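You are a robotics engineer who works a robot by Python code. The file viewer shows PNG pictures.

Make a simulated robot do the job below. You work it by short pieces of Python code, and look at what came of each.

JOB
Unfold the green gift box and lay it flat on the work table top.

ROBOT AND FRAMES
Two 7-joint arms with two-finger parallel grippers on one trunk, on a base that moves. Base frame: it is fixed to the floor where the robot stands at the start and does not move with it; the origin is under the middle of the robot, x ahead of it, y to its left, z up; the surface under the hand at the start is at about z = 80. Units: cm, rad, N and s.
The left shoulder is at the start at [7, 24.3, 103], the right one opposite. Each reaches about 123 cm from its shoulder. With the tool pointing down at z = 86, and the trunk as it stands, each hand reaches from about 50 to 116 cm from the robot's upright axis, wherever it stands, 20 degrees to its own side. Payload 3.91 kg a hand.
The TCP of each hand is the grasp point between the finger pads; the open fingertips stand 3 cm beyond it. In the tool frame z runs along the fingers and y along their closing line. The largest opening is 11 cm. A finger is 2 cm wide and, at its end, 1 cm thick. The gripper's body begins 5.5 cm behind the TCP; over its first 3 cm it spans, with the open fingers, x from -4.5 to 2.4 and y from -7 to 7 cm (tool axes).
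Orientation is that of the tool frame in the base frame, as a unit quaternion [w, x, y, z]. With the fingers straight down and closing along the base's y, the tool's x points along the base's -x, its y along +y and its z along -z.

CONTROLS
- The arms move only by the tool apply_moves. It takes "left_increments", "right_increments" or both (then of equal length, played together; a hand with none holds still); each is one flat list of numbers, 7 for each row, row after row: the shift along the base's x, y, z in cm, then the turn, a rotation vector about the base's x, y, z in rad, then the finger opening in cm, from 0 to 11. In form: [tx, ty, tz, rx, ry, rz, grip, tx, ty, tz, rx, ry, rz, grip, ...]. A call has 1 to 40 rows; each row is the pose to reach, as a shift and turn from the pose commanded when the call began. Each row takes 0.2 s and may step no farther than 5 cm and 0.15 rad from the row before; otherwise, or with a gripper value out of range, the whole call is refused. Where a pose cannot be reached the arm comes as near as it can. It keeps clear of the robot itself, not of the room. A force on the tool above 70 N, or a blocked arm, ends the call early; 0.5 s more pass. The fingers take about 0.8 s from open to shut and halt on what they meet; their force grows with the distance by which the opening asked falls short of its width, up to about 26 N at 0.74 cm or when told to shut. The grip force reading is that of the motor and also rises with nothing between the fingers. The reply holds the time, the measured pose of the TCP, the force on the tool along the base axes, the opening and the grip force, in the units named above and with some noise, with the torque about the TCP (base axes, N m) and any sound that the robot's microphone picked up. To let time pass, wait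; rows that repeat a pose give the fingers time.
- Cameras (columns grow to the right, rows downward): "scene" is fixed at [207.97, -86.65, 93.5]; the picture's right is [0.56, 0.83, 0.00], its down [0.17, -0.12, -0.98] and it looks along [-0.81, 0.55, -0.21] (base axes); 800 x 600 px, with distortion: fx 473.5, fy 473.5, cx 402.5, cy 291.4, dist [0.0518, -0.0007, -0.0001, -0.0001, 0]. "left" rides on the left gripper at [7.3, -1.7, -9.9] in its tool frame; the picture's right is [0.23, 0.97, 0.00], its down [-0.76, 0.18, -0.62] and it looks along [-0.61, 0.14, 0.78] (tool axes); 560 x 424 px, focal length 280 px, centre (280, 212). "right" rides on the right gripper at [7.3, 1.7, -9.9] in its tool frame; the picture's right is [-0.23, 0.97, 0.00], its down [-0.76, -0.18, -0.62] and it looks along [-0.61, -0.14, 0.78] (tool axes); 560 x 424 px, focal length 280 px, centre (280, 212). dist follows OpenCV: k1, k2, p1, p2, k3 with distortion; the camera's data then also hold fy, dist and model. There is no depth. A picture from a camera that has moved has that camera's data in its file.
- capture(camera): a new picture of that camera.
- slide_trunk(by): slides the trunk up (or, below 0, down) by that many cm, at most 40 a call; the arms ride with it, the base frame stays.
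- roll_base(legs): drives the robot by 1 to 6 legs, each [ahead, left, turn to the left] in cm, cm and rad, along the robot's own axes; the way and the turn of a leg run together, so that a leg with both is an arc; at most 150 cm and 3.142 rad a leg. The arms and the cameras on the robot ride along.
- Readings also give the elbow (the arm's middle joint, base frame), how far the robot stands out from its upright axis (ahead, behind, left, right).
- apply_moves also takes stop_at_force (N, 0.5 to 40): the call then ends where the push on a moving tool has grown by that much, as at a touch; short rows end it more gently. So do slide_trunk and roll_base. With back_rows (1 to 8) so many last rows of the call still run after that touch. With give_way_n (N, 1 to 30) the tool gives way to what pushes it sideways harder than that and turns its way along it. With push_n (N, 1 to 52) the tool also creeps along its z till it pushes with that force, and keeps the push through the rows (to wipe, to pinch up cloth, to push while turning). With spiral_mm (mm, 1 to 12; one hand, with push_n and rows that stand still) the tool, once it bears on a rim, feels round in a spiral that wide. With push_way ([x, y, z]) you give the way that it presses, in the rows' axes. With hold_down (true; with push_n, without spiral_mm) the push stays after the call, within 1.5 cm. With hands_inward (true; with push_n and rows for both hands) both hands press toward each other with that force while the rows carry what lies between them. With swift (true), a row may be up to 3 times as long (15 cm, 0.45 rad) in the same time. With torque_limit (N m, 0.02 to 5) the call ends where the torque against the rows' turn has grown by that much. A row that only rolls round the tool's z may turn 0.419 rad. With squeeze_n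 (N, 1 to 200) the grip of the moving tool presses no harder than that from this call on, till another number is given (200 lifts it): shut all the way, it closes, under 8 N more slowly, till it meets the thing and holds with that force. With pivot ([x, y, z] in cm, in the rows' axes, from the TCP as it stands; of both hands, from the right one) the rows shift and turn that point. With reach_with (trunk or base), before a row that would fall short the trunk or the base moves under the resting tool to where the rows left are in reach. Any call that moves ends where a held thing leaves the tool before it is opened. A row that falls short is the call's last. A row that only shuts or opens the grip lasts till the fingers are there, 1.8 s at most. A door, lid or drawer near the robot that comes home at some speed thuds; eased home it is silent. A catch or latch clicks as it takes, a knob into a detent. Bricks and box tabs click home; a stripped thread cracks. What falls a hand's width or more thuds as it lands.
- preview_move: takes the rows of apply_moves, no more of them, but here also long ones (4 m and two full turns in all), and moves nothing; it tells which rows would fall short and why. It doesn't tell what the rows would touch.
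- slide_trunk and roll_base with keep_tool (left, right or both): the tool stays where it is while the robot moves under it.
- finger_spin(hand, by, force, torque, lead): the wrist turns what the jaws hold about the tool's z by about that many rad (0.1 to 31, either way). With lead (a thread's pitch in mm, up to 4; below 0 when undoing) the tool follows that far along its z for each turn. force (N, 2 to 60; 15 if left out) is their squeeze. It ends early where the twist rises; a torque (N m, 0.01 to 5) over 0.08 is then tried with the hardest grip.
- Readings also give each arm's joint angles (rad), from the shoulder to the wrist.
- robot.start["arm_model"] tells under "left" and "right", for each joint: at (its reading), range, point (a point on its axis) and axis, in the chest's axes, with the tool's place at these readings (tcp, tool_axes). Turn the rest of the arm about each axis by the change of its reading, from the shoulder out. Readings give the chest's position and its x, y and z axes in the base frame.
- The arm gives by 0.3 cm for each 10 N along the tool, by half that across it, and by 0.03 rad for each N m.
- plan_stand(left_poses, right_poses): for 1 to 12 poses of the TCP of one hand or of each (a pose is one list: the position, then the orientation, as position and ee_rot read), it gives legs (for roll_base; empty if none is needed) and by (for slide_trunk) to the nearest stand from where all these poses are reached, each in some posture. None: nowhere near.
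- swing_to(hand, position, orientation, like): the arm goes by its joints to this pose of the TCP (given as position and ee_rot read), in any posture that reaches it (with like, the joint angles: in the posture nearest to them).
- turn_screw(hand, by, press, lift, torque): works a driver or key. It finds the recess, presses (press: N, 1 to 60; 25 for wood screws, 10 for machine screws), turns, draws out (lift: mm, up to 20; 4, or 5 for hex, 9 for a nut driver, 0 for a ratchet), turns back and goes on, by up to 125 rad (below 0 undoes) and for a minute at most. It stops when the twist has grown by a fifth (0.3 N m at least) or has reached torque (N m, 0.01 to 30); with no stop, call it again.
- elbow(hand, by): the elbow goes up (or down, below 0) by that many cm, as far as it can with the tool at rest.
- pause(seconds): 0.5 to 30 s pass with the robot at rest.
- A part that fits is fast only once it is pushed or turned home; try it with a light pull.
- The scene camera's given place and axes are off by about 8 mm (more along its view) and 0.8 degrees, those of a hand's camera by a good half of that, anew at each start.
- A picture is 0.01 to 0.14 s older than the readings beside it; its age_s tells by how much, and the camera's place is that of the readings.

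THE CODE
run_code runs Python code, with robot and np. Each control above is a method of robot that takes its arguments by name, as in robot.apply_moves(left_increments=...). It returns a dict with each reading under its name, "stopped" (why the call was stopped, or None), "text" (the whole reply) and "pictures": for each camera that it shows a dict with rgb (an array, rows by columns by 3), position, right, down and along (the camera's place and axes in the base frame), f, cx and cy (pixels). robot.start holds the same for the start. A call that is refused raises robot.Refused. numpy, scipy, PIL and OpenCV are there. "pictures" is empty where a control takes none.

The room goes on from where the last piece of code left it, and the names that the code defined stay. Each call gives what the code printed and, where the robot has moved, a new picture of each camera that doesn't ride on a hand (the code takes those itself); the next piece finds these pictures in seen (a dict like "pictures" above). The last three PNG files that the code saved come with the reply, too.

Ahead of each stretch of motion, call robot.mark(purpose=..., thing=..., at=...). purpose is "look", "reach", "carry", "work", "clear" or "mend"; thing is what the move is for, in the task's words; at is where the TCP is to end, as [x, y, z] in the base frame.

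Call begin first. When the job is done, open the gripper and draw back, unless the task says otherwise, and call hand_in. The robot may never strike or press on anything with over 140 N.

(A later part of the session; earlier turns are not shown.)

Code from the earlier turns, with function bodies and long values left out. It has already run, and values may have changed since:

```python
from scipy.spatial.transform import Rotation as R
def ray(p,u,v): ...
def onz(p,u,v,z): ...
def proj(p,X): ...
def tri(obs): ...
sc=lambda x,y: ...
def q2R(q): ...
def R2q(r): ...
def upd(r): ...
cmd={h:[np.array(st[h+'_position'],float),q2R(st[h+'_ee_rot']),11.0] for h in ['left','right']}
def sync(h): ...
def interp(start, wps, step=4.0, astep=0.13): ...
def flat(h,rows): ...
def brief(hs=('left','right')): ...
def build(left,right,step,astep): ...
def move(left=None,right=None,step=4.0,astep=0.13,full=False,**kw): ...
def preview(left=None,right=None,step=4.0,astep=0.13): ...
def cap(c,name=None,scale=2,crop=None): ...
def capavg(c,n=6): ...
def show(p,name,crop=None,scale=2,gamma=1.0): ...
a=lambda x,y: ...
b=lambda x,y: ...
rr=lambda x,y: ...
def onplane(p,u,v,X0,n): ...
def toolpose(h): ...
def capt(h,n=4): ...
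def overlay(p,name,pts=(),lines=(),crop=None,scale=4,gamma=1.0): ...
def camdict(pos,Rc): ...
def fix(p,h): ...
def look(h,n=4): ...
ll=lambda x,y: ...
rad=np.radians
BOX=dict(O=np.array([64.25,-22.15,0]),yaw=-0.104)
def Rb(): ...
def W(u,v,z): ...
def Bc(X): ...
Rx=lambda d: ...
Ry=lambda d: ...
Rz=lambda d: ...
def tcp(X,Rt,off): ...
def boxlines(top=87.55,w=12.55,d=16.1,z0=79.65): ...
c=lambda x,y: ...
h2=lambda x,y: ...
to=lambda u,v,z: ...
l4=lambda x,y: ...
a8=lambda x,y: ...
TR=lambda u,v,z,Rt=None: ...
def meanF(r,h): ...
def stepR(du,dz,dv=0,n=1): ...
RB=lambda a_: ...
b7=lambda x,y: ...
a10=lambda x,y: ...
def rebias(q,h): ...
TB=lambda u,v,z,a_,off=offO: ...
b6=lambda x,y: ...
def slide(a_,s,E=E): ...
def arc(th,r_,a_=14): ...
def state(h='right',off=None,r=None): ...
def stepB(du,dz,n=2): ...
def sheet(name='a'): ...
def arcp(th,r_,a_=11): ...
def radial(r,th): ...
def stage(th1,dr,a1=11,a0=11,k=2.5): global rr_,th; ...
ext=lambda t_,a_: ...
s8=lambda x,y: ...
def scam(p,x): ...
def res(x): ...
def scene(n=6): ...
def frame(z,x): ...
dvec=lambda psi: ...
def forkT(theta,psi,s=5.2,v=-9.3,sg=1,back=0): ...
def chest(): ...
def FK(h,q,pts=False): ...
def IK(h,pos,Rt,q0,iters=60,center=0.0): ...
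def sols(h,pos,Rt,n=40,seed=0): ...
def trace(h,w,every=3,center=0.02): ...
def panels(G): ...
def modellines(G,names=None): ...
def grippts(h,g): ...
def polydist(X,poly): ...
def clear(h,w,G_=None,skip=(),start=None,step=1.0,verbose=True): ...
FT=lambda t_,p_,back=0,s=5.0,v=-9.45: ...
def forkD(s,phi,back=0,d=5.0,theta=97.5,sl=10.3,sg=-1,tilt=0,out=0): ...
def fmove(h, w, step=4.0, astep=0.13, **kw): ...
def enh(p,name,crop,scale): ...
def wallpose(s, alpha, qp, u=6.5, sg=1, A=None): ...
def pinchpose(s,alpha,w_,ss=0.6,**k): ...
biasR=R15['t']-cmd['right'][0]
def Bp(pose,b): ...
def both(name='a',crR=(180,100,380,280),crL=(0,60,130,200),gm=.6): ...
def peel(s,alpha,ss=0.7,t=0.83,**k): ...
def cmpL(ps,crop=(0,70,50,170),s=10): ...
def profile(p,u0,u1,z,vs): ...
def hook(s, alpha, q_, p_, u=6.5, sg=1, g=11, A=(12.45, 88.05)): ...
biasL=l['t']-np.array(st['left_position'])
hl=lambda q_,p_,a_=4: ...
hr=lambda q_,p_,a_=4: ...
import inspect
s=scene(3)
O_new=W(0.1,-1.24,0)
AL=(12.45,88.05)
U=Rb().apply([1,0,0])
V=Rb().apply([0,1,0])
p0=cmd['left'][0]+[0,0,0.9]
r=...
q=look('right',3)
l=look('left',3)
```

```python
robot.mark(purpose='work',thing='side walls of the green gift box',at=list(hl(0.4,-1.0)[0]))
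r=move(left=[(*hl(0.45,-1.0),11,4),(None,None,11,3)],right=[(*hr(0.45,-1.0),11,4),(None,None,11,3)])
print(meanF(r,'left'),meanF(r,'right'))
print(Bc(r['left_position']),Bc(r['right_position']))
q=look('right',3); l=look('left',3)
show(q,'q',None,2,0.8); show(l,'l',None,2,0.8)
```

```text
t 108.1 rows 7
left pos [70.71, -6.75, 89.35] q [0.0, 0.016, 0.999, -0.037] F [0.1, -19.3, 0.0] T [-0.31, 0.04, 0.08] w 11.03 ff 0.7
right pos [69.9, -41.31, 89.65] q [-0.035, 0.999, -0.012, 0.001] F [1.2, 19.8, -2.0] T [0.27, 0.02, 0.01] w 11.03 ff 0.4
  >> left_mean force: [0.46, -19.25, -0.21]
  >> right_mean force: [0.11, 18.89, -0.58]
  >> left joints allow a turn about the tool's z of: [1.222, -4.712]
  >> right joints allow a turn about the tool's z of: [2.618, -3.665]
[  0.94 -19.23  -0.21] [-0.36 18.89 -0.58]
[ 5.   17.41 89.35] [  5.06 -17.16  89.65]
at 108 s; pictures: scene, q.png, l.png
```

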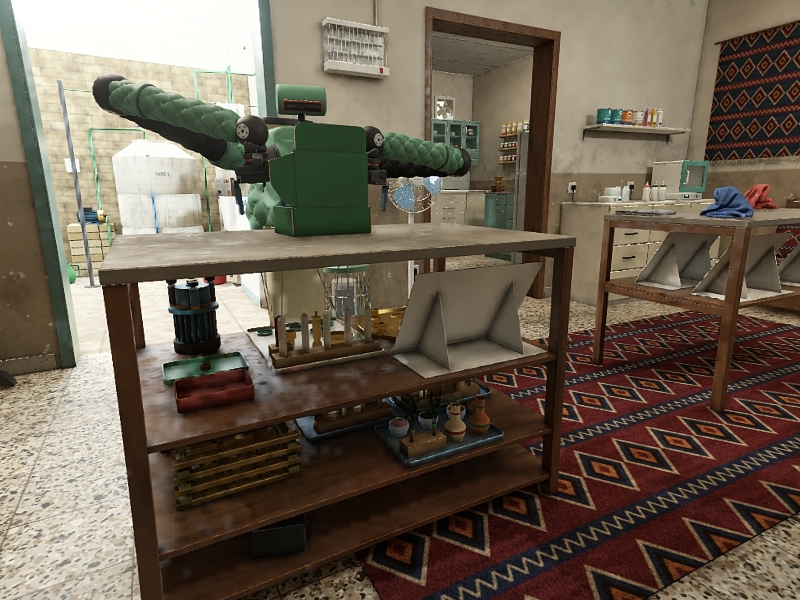

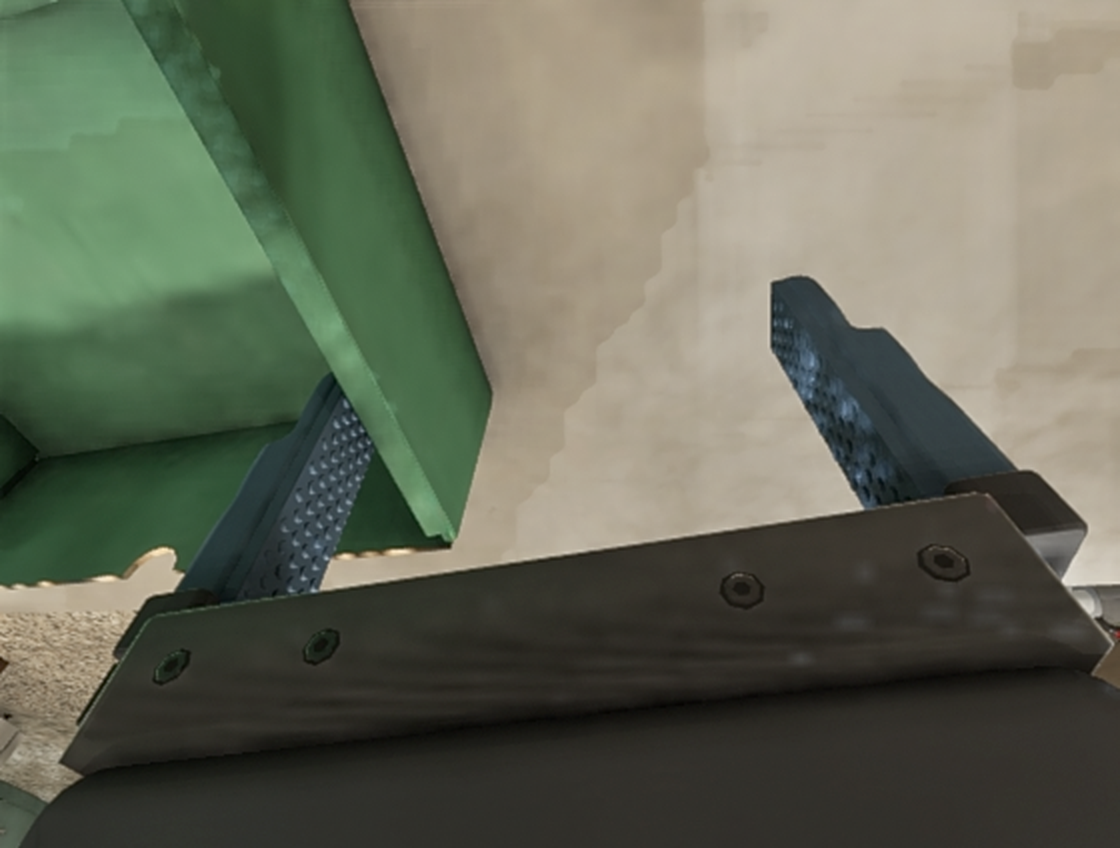

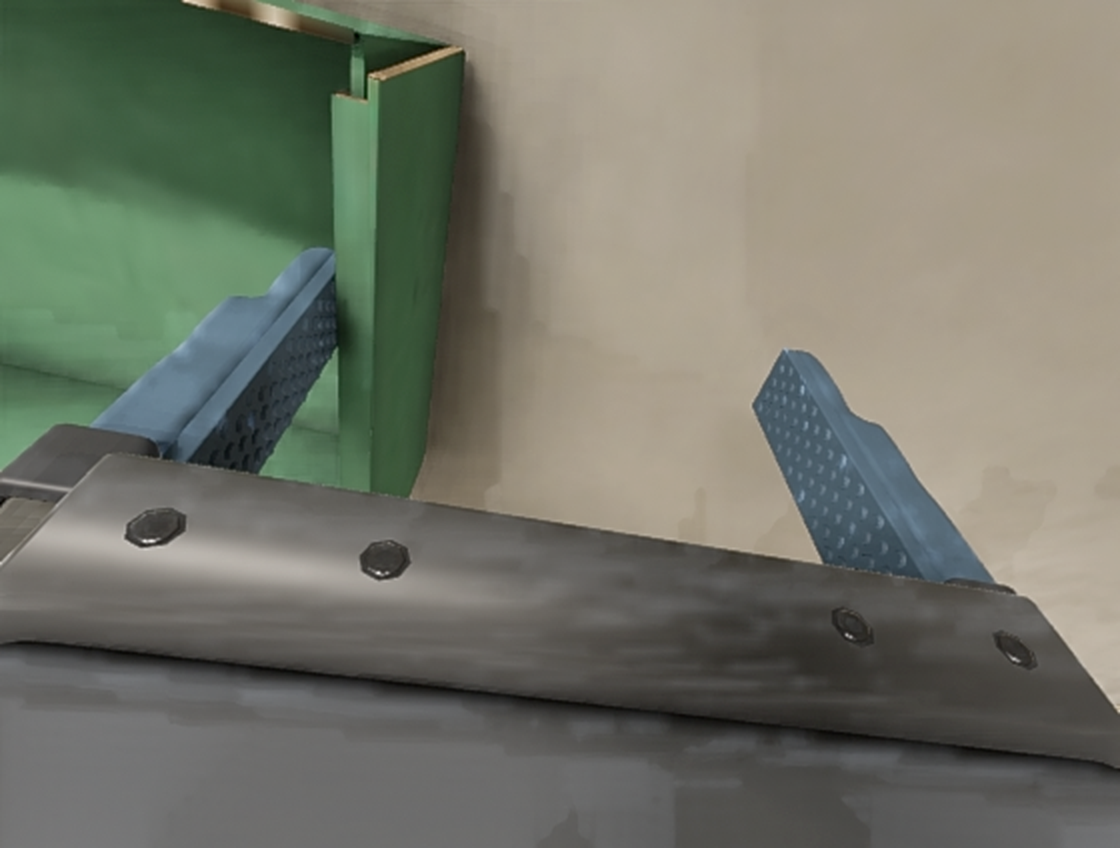

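```python
l19=l
r=move(left=[(*hl(0.0,-1.0),11,4),(None,None,11,3)],right=[(*hr(0.0,-1.0),11,4),(None,None,11,3)])
print(meanF(r,'left'),meanF(r,'right'))
print(Bc(r['left_position']),Bc(r['right_position']))
q=look('right',3); l=look('left',3)
show(q,'q',None,2,0.8); show(l,'l',None,2,0.8); enh(l,'l2',(140,0,260,90),10)
```

```text
t 109.6 rows 7
left pos [70.7, -6.7, 89.4] q [0.0, 0.016, 0.999, -0.042] F [-0.1, -37.7, 0.2] T [-0.52, 0.04, 0.18] w 11.03 ff 0.0
right pos [69.92, -41.34, 89.67] q [-0.041, 0.999, -0.012, 0.001] F [0.9, 38.1, -0.3] T [0.57, 0.01, 0.01] w 11.03 ff 0.4
  >> left_mean force: [-0.12, -37.84, 0.23]
  >> right_mean force: [0.24, 37.61, -0.56]
  >> left joints allow a turn about the tool's z of: [1.222, -4.712]
  >> right joints allow a turn about the tool's z of: [2.618, -3.665]
[  0.83 -37.83   0.23] [-0.7  37.6  -0.56]
[ 4.99 17.46 89.4 ] [  5.08 -17.19  89.67]
at 110 s; pictures: scene, q.png, l.png, l2.png
```

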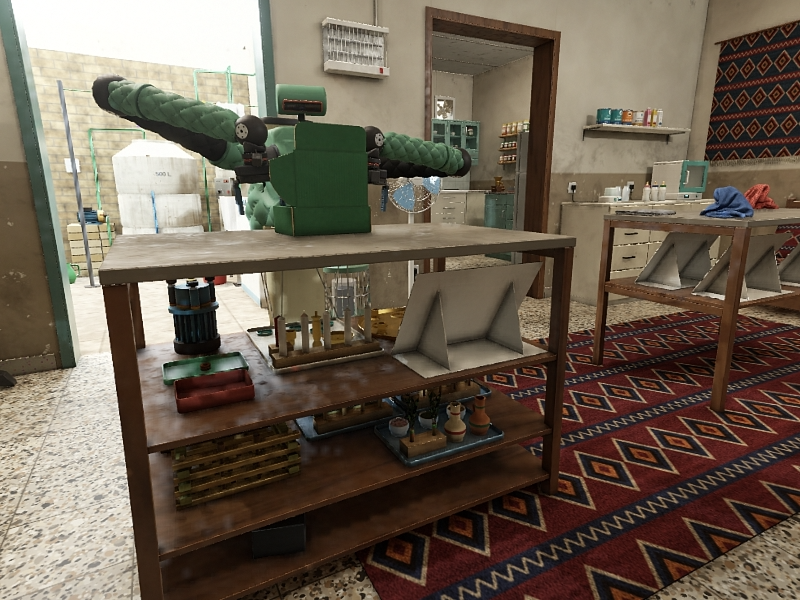

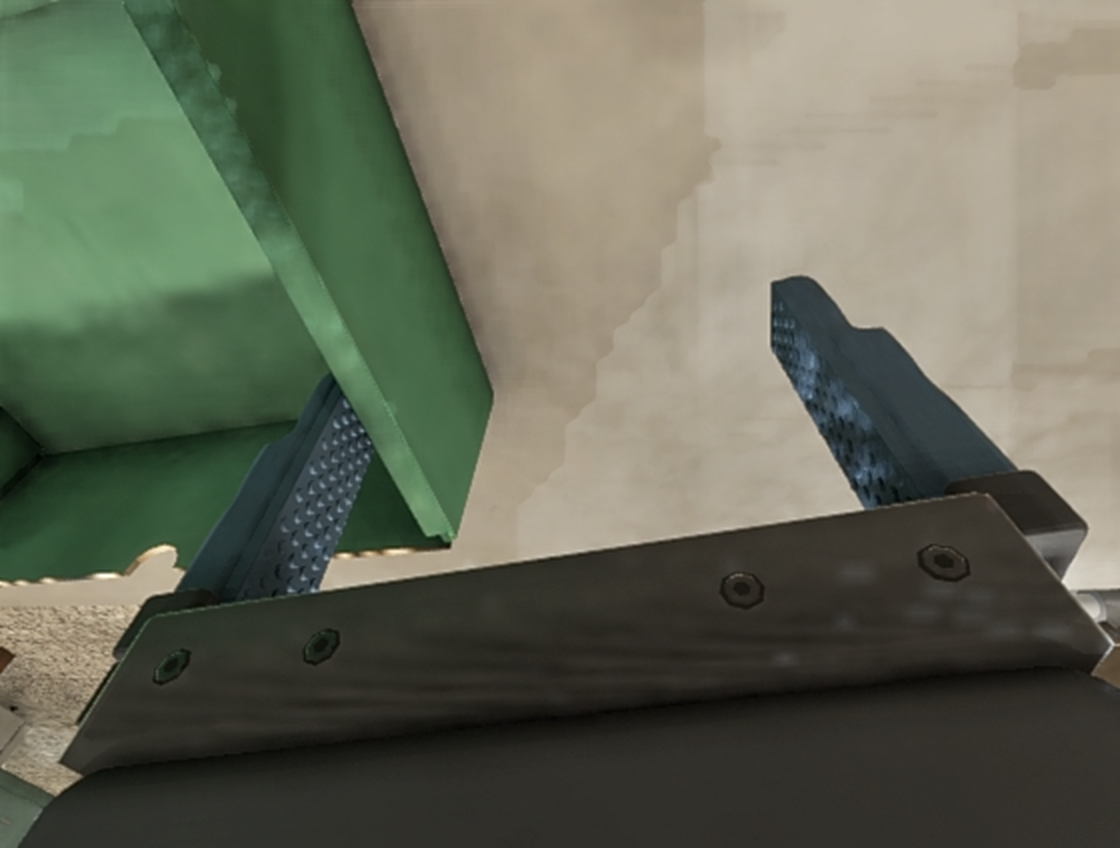

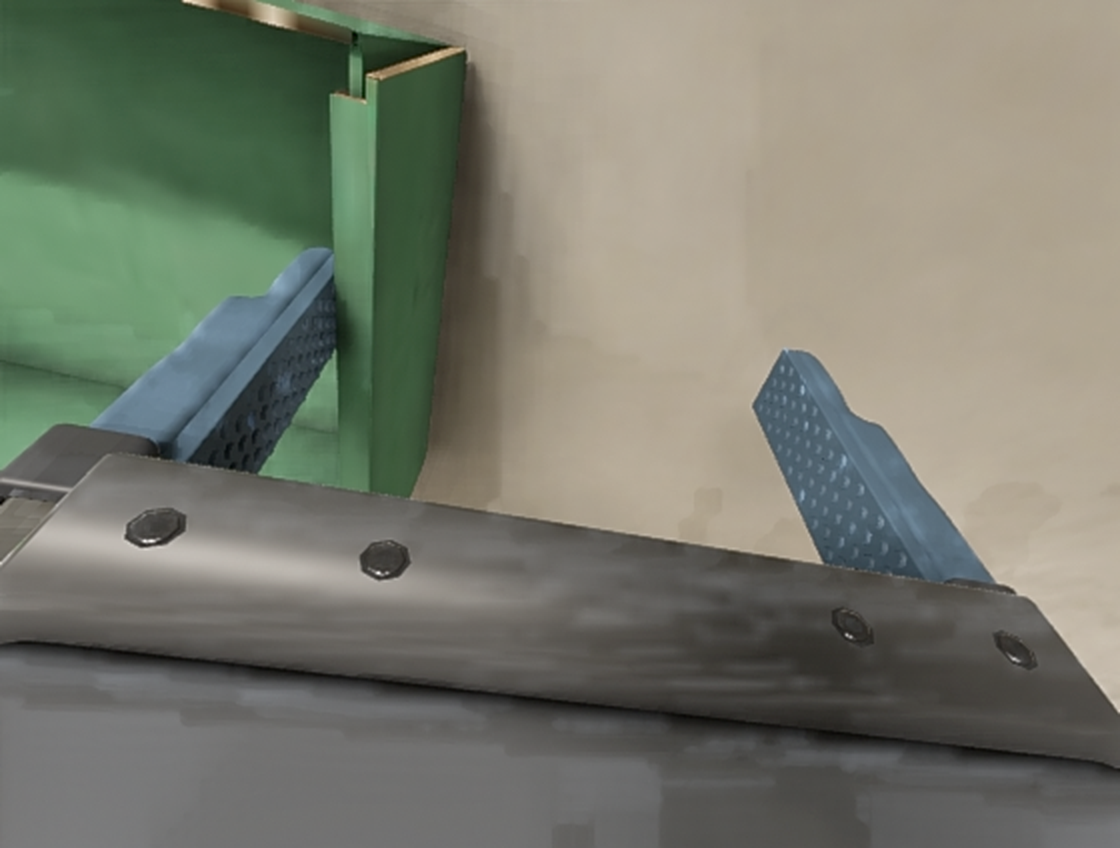

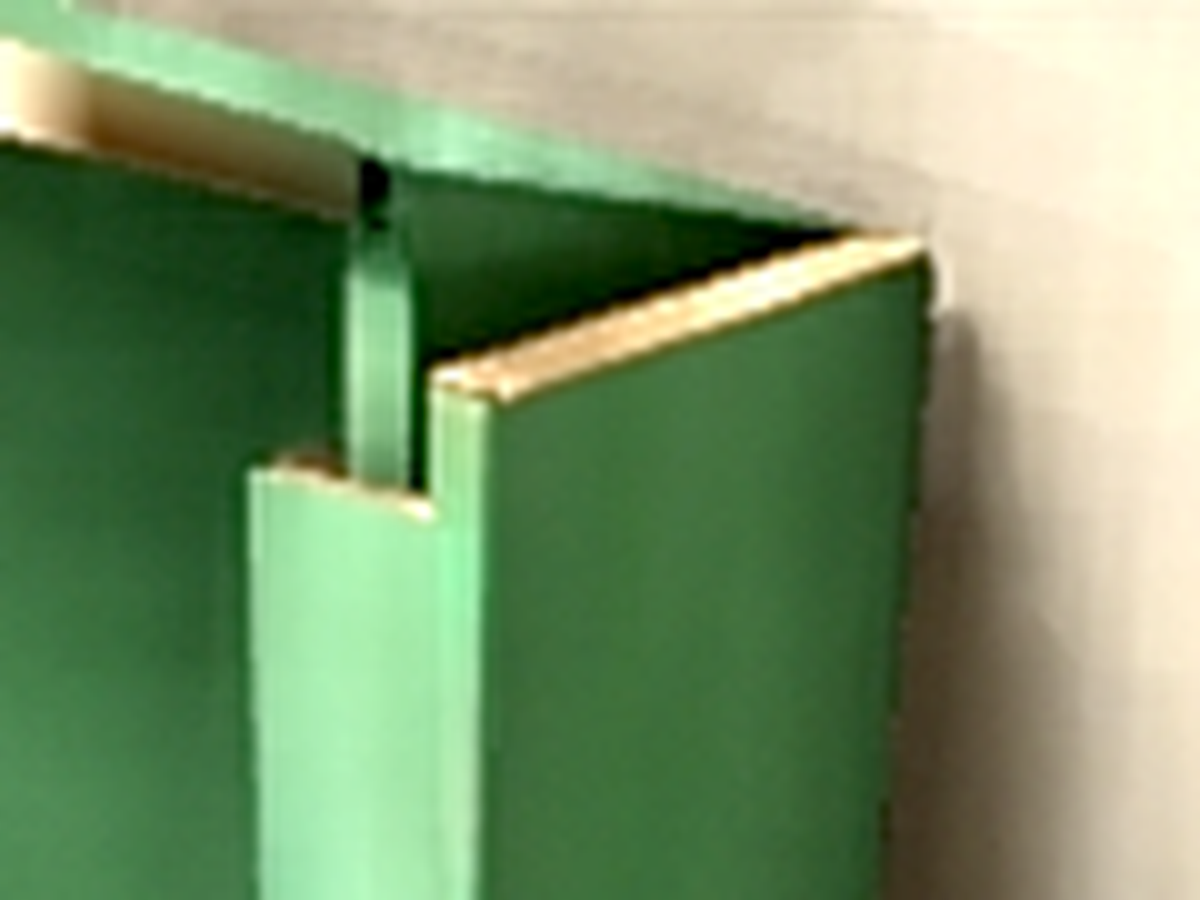

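```python
def wfit(psi,t=0.87): return (t+2*np.sin(rad(abs(psi))))/np.cos(rad(psi))
def tw(s,psi,gam,alpha,uo,do,sg=1,t=0.87,dv=0.0,A=(12.45,88.05)):
    # slanted pinch on side wall s; inner finger toward the front; pose set by the outer finger's tip corner
    w=wfit(psi,t)
    Rl=R.from_euler('y',gam,degrees=True)*R.from_euler('x',-s*alpha,degrees=True)*R.from_euler('z',-s*psi,degrees=True)
    z=Rl.apply([0,0,-1]); xf=Rl.apply([1,0,0]); yo=Rl.apply([0,s,0])
    Po=np.array([uo,s*(A[0]+(t-0.87)/2+dv),A[1]-do])
    P=Po-xf*1.0-yo*w/2-3*z
    return (W(*P),frame(z,sg*xf))
def corners(pose,w):
    p,Rt=pose
    return np.array([Bc(p+Rt.apply([x,y*w/2,3])) for y in(-1,1) for x in(-1,1)])
P0=tw(-1,50,0,3,7.0,0.8); print(wfit(50),P0[0]); print(np.round(corners(P0,wfit(50)),2))
P1=tw(-1,50,12,3,7.0,0.8); print(np.round(corners(P1,wfit(50)),2))
```

```text
3.736986914556978 [ 69.89 -36.32  90.27]
[[  2.85 -11.58  87.3 ]
 [  4.14 -10.05  87.38]
 [  5.71 -13.98  87.17]
 [  7.   -12.45  87.25]]
[[  2.95 -11.58  88.16]
 [  4.23 -10.05  87.97]
 [  5.73 -13.98  87.44]
 [  7.   -12.45  87.25]]
at 110 s; pictures: none, as the robot has not moved
```

```python
def tw_in(s,psi,gam,alpha,ui,di,w,gap,sg=1,A=(12.45,88.05)):
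    # same, but set by the inner finger's tip corner, gap inboard of the inner face
    Rl=R.from_euler('y',gam,degrees=True)*R.from_euler('x',-s*alpha,degrees=True)*R.from_euler('z',-s*psi,degrees=True)
    z=Rl.apply([0,0,-1]); xf=Rl.apply([1,0,0]); yo=Rl.apply([0,s,0])
    Pi=np.array([ui,s*(A[0]-0.87-gap),A[1]-di])
    return (W(*(Pi+xf+yo*w/2-3*z)),frame(z,sg*xf))
wr=[(*hr(1.3,-1.0),11,2)]
n=8
for i in range(1,n+1):
    f=i/n; w_=11+(4.9-11)*f
    pose=tw_in(-1,50*f,0,4-f,4+(2.4-4)*f,1.0-0.3*f,w_,0.45-0.08*f)
    wr.append((*Bp(pose,biasR),w_,1))
    print(np.round(corners(pose,w_)[[0,3]],2).tolist())
wr+=[(*Bp(tw(-1,50,0,3,7.0,0.75),biasR),4.9,2)]
PL=Bp(wallpose(1,0,(0.435,-2.0),u=3.5,sg=-1,A=AL),biasL)
wl=[(*hl(1.3,-1.0),11,2),(*PL,2.0,8),(None,None,2.0,2)]
print(clear('right',wr)['lid'],clear('left',wl)['dustL'])
preview(left=wl,right=wr)
```

```text
[[3.8, -11.14, 87.09], [6.9, -21.08, 86.41]]
[[3.6, -11.15, 87.13], [7.6, -19.95, 86.55]]
[[3.4, -11.16, 87.16], [8.09, -18.75, 86.68]]
[[3.2, -11.17, 87.2], [8.37, -17.52, 86.81]]
[[3.0, -11.18, 87.24], [8.44, -16.28, 86.94]]
[[2.8, -11.19, 87.28], [8.3, -15.06, 87.06]]
[[2.6, -11.2, 87.31], [7.96, -13.9, 87.16]]
[[2.4, -11.21, 87.35], [7.44, -12.83, 87.27]]
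right {'front': (np.float64(1.98), 0.9, [-1.0, -3.4, 3.0]), 'dustR': (np.float64(1.38), 0.4, [9.3, 3.9, -9.0]), 'earBR': (np.float64(1.74), 1.0, [1.0, 3.4, 3.0]), 'earFR': (np.float64(-0.04), 0.05, [0.0, -5.5, 2.0]), 'outR': (np.float64(0.31), 0.05, [0.0, -5.5, 2.0]), 'stripR': (np.float64(-0.15), 0.05, [-1.0, -5.5, 2.0]), 'innerR': (np.float64(-0.03), 0.05, [-1.0, -5.5, 3.0])}
left {'dustL': (np.float64(0.75), 0.08, [-4.5, -4.2, -5.5]), 'earFL': (np.float64(-0.14), 0.08, [-1.0, -5.5, 2.5]), 'outL': (np.float64(0.15), 0.08, [-1.0, -5.5, 2.0]), 'stripL': (np.float64(-0.13), 0.08, [-1.0, -5.5, 2.0]), 'innerL': (np.float64(0.13), 0.08, [-1.0, -5.5, 3.0])}
(np.float64(2.15), 0.65, [9.3, 3.9, -9.0]) (np.float64(0.75), 0.08, [-4.5, -4.2, -5.5])
every row is in reach
at 110 s; pictures: scene
```

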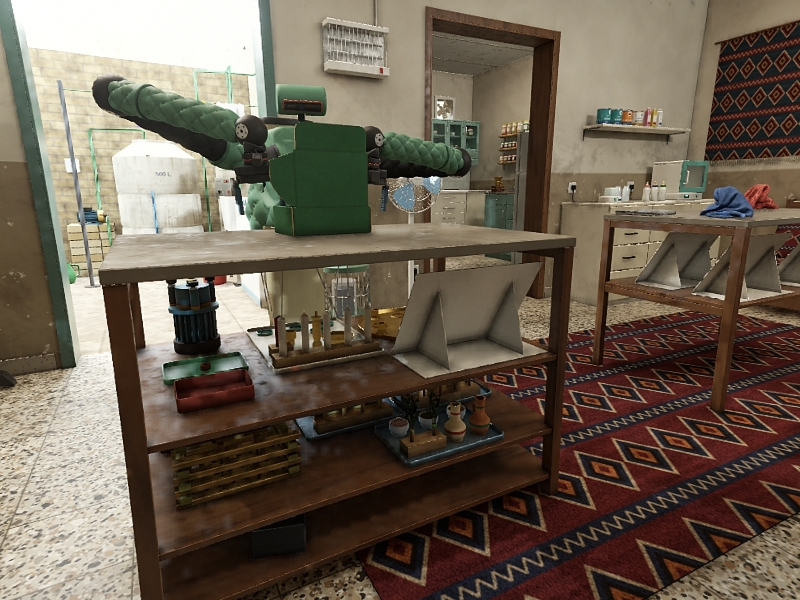

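```python
robot.mark(purpose='reach',thing='right side wall of the green gift box',at=list(wr[-1][0]))
gs=[w_[2] for w_ in wr]
wr2=[wr[0]]+[(wr[i][0],wr[i][1],gs[i-1],1) for i in range(1,9)]+[wr[9]]
PLa=Bp(wallpose(1,0,(0.435,-2.0),u=3.5,sg=-1,A=AL),biasL)
wl=[(*hl(1.4,-1.0),11,2),(*PLa,3.0,8),(None,None,2.0,2)]
r=move(left=wl,right=wr2)
q=look('right',3); l=look('left',3)
show(q,'q',None,2,0.8); show(l,'l',None,2,0.8)
print(np.round(corners((np.array(r['right_position']),q2R(r['right_ee_rot'])),r['right_gripper_width']),2))
```

```text
t 112.7 rows 12
left pos [69.13, -11.72, 88.73] q [0.0, 0.014, 1.0, 0.005] F [0.4, -0.1, -0.4] T [-0.02, -0.02, -0.01] w 1.98 ff 0.0
right pos [70.0, -36.22, 90.12] q [-0.023, 0.912, 0.409, 0.016] F [-0.2, -0.8, -0.7] T [-0.02, 0.01, 0.0] w 4.89 ff 0.0
  >> left joints allow a turn about the tool's z of: [1.222, -4.712]
  >> right joints allow a turn about the tool's z of: [3.316, -2.967]
[[  2.54 -11.09  87.15]
 [  3.84  -9.57  87.24]
 [  6.28 -14.25  87.01]
 [  7.57 -12.72  87.1 ]]
at 113 s; pictures: scene, q.png, l.png
```

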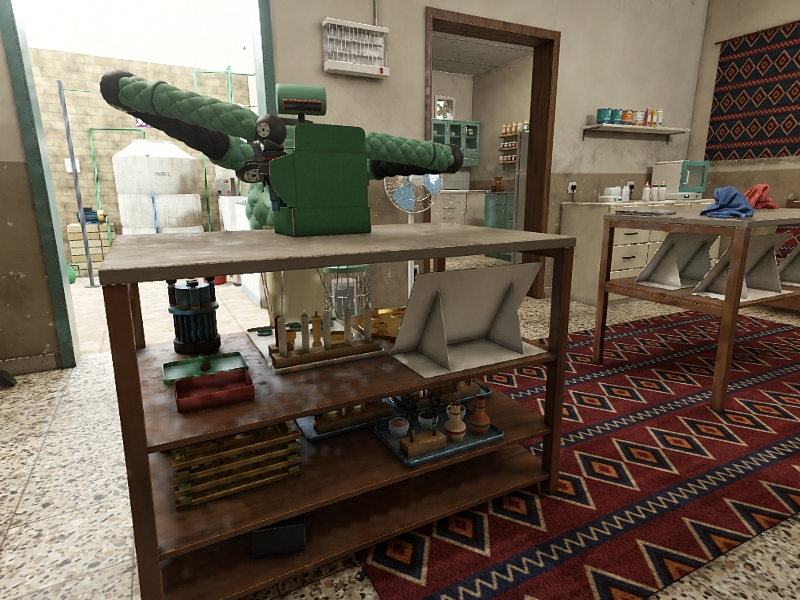

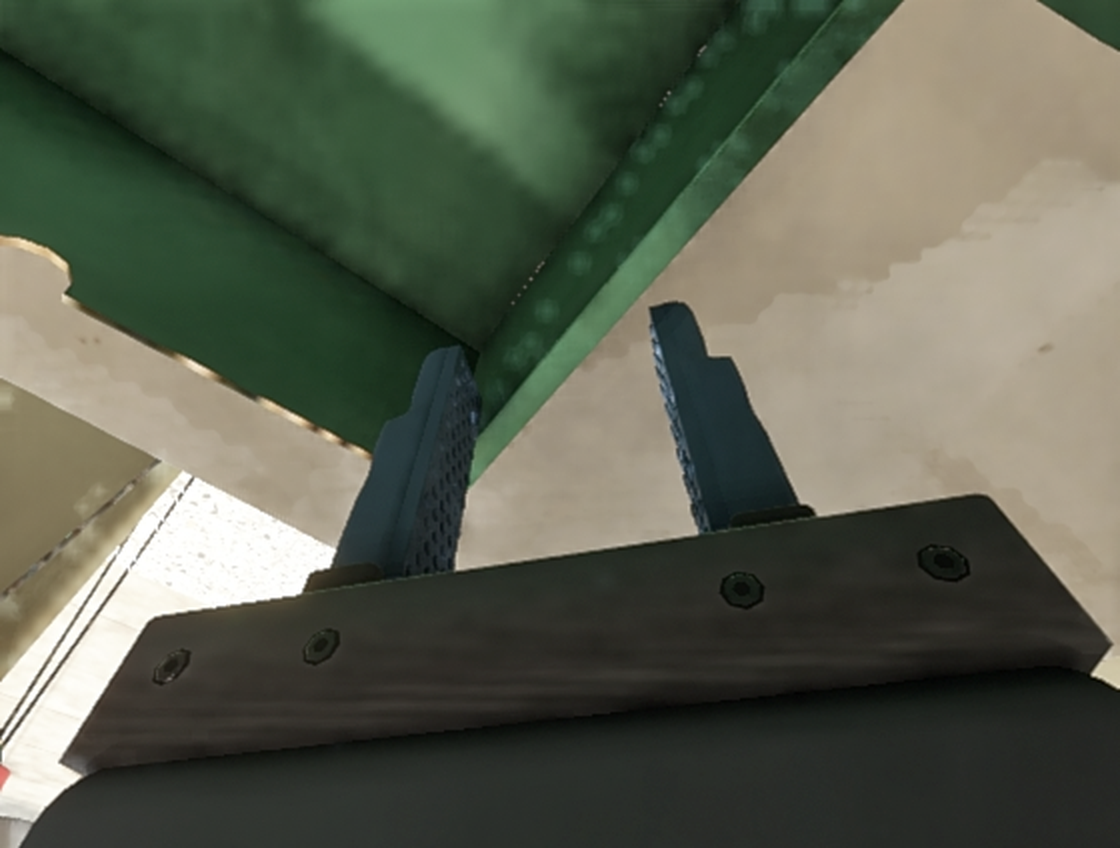

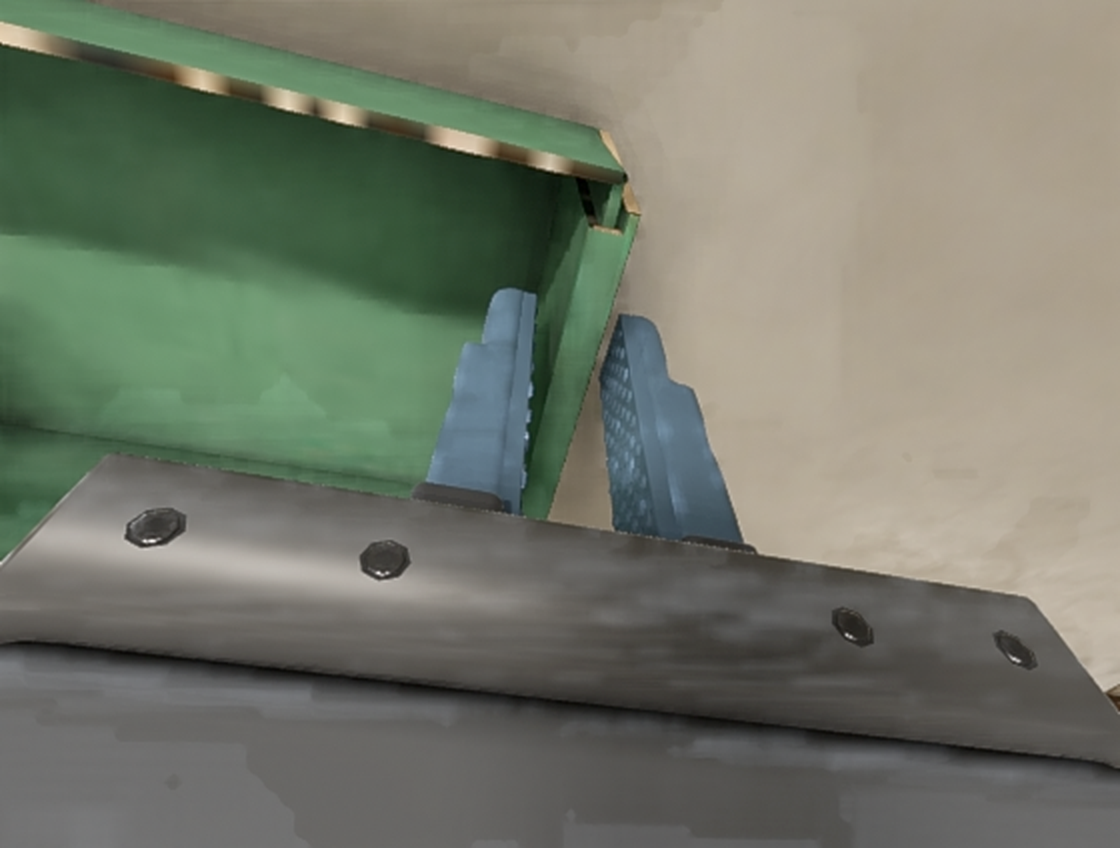

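```python
q_pre=q
robot.mark(purpose='work',thing='inner panel of the right side wall',at=list(cmd['right'][0]))
biasR=np.array([0.05,0.0,-0.05])
Pr=Bp(tw(-1,50,0,3,7.0,0.75),biasR)
r=move(left=[(None,None,0,3),(cmd['left'][0]-[0,0,0.3],None,0,2),(None,None,0,4)],
       right=[(*Pr,4.9,3),(None,None,0,3),(None,None,0,3)],squeeze_n=200)
print(meanF(r,'left'),meanF(r,'right'),Rb().inv().apply(r['right_torque']))
q=look('right',3)
show(q,'q',None,2,0.8)
print(np.round(corners((np.array(r['right_position']),q2R(r['right_ee_rot'])),r['right_gripper_width']),2))
```

```text
t 115.1 rows 9
left pos [69.28, -12.04, 88.73] q [-0.001, 0.008, 1.0, 0.0] F [-1.3, -5.5, 5.6] T [-0.15, -0.01, 0.37] w 0.86 ff 25.8
right pos [70.06, -36.16, 90.39] q [-0.023, 0.916, 0.4, 0.015] F [1.1, 6.9, -0.5] T [0.13, -0.04, -0.74] w 3.44 ff 24.6
  >> left_mean force: [-0.64, -5.55, 4.76]
  >> right_mean force: [1.18, 6.26, 0.29]
  >> left joints allow a turn about the tool's z of: [1.222, -4.712]
  >> right joints allow a turn about the tool's z of: [3.316, -2.967]
[-0.5  -5.56  4.76] [1.02 6.29 0.29] [ 0.13 -0.04 -0.74]
[[  3.16 -11.46  87.4 ]
 [  4.48  -9.96  87.49]
 [  5.74 -13.73  87.3 ]
 [  7.06 -12.23  87.39]]
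at 115 s; pictures: scene, q.png
```

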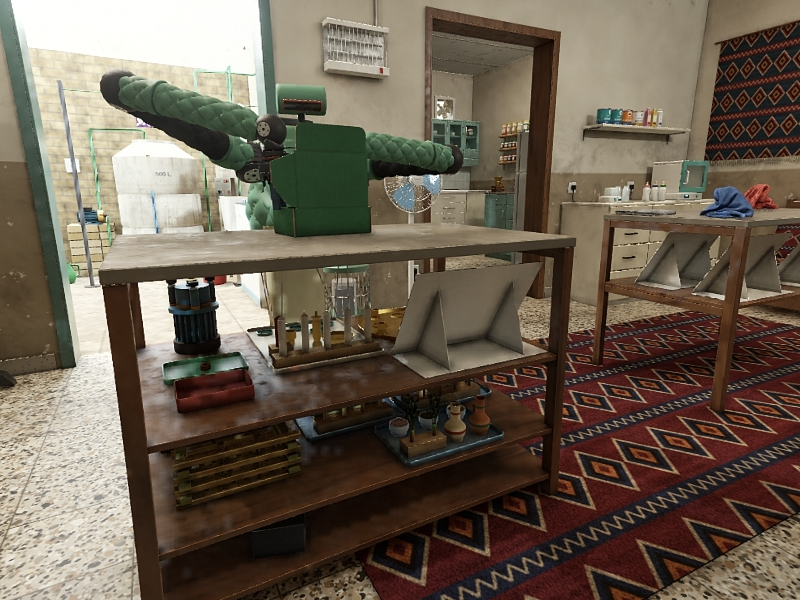

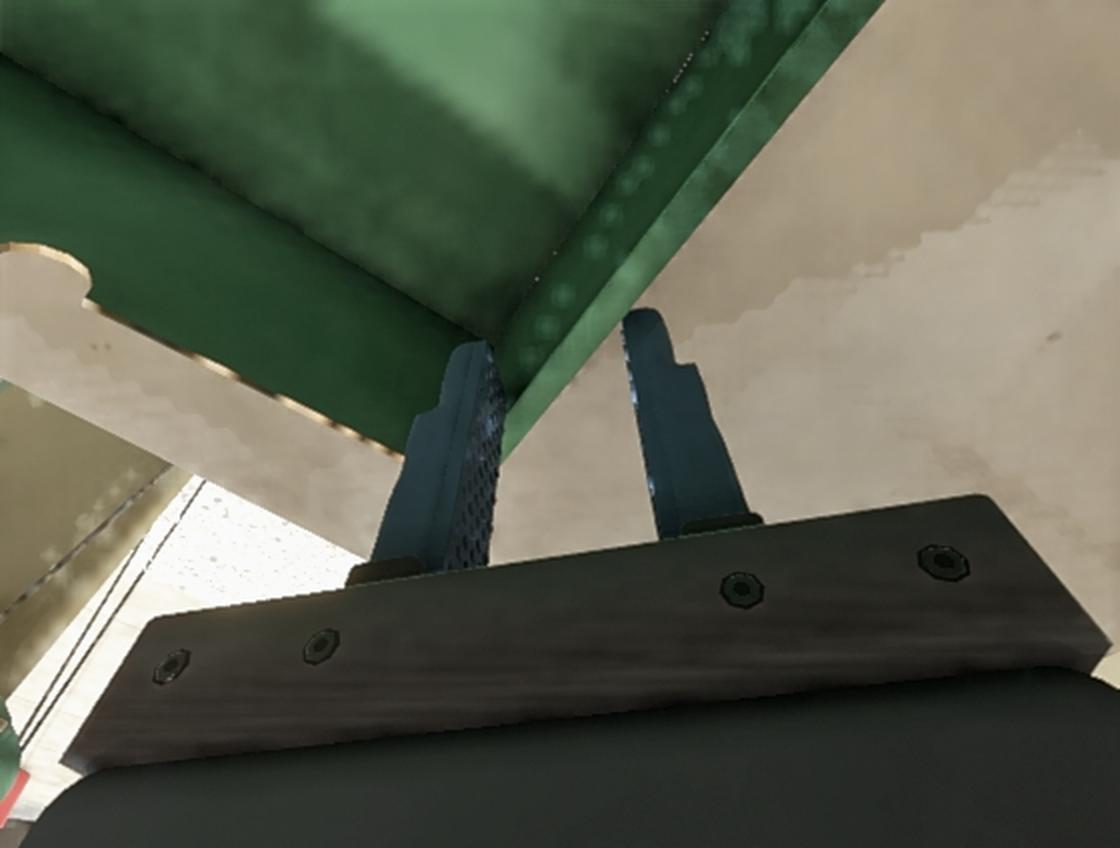

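```python
def rot_about(pose,Xb,Rl):
    # turn a pose about box-frame point Xb by box-frame rotation Rl
    Rw=Rb()*Rl*Rb().inv(); X=W(*Xb)
    return (X+Rw.apply(pose[0]-X),Rw*pose[1])
Pa=rot_about((cmd['right'][0]+V*0.12,cmd['right'][1]),(5.1,-11.9,87.7),Rz(4))
Pb=rot_about(Pa,(7.06,-12.3,87.7),Ry(6))
r=move(left=[(cmd['left'][0]-[0,0,0.2]-V*0.12,None,0,2),(None,None,0,6)],right=[(*Pa,0,2),(*Pb,0,3),(None,None,0,3)])
print(meanF(r,'left'),meanF(r,'right'),Rb().inv().apply(r['right_torque']))
q=look('right',3)
show(q,'q',None,2,0.8)
print(np.round(corners((np.array(r['right_position']),q2R(r['right_ee_rot'])),r['right_gripper_width']),2))
```

```text
t 116.8 rows 8
left pos [69.08, -12.06, 88.7] q [-0.002, 0.008, 1.0, 0.001] F [-5.6, -0.2, 10.6] T [-0.12, -0.1, 0.47] w 0.87 ff 26.1
right pos [70.4, -36.25, 90.79] q [-0.041, 0.907, 0.418, -0.022] F [4.3, 3.7, -2.9] T [-0.16, -0.44, -1.5] w 3.42 ff 26.0
  >> left_mean force: [-5.01, -0.4, 10.35]
  >> right_mean force: [4.74, 3.63, -3.35]
  >> left joints allow a turn about the tool's z of: [1.222, -4.712]
  >> right joints allow a turn about the tool's z of: [3.491, -2.793]
[-5.   -0.53 10.35] [ 4.65  3.75 -3.35] [-0.15 -0.44 -1.5 ]
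[[  3.25 -11.63  87.97]
 [  4.51 -10.08  87.96]
 [  5.89 -13.78  87.65]
 [  7.15 -12.23  87.64]]
at 117 s; pictures: scene, q.png
```

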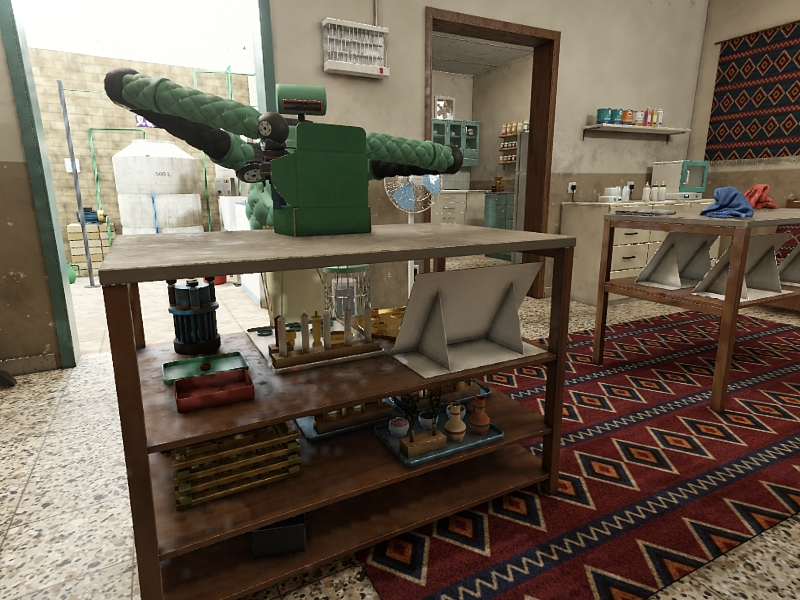

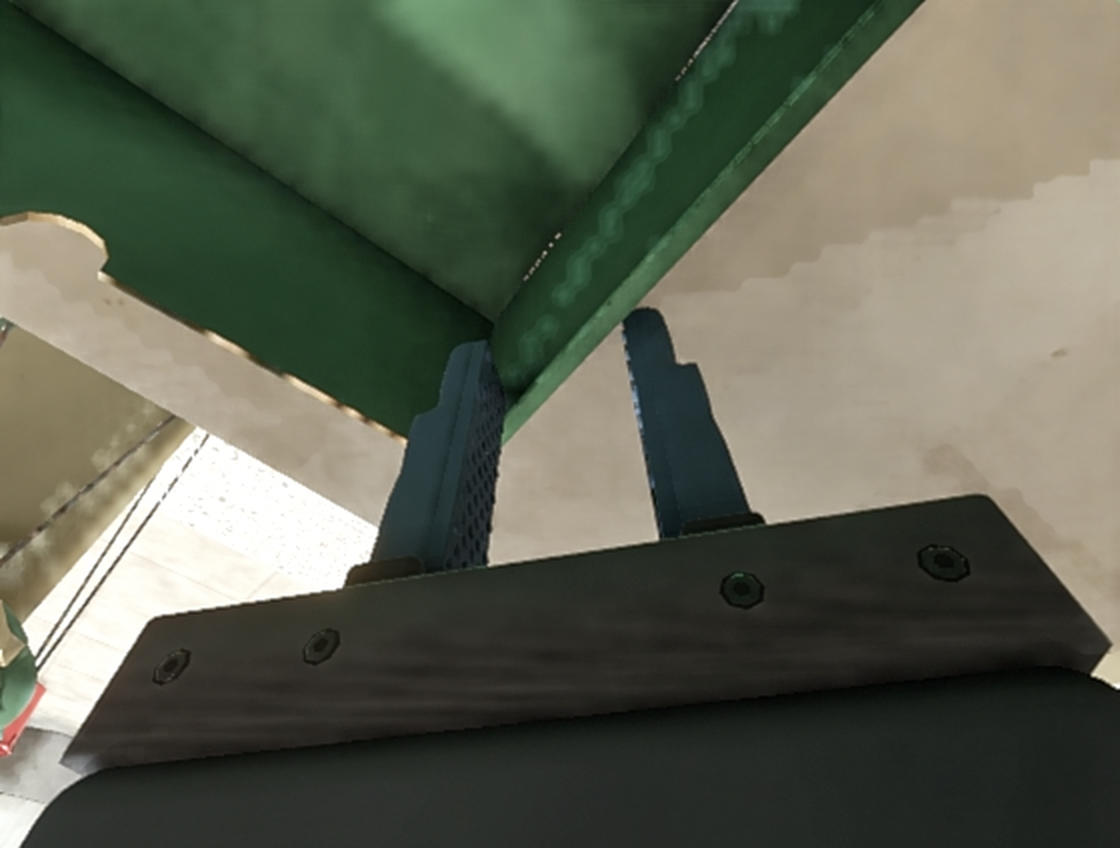

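```python
q=look('right',8)
enh(q,'q',(230,0,470,230),5); enh(q_pre,'q0',(230,0,470,230),5)
s=scene(6); show(s,'s',(255,170,325,245),14,0.7)
```

```text
at 117 s; pictures: q.png, q0.png, s.png
```

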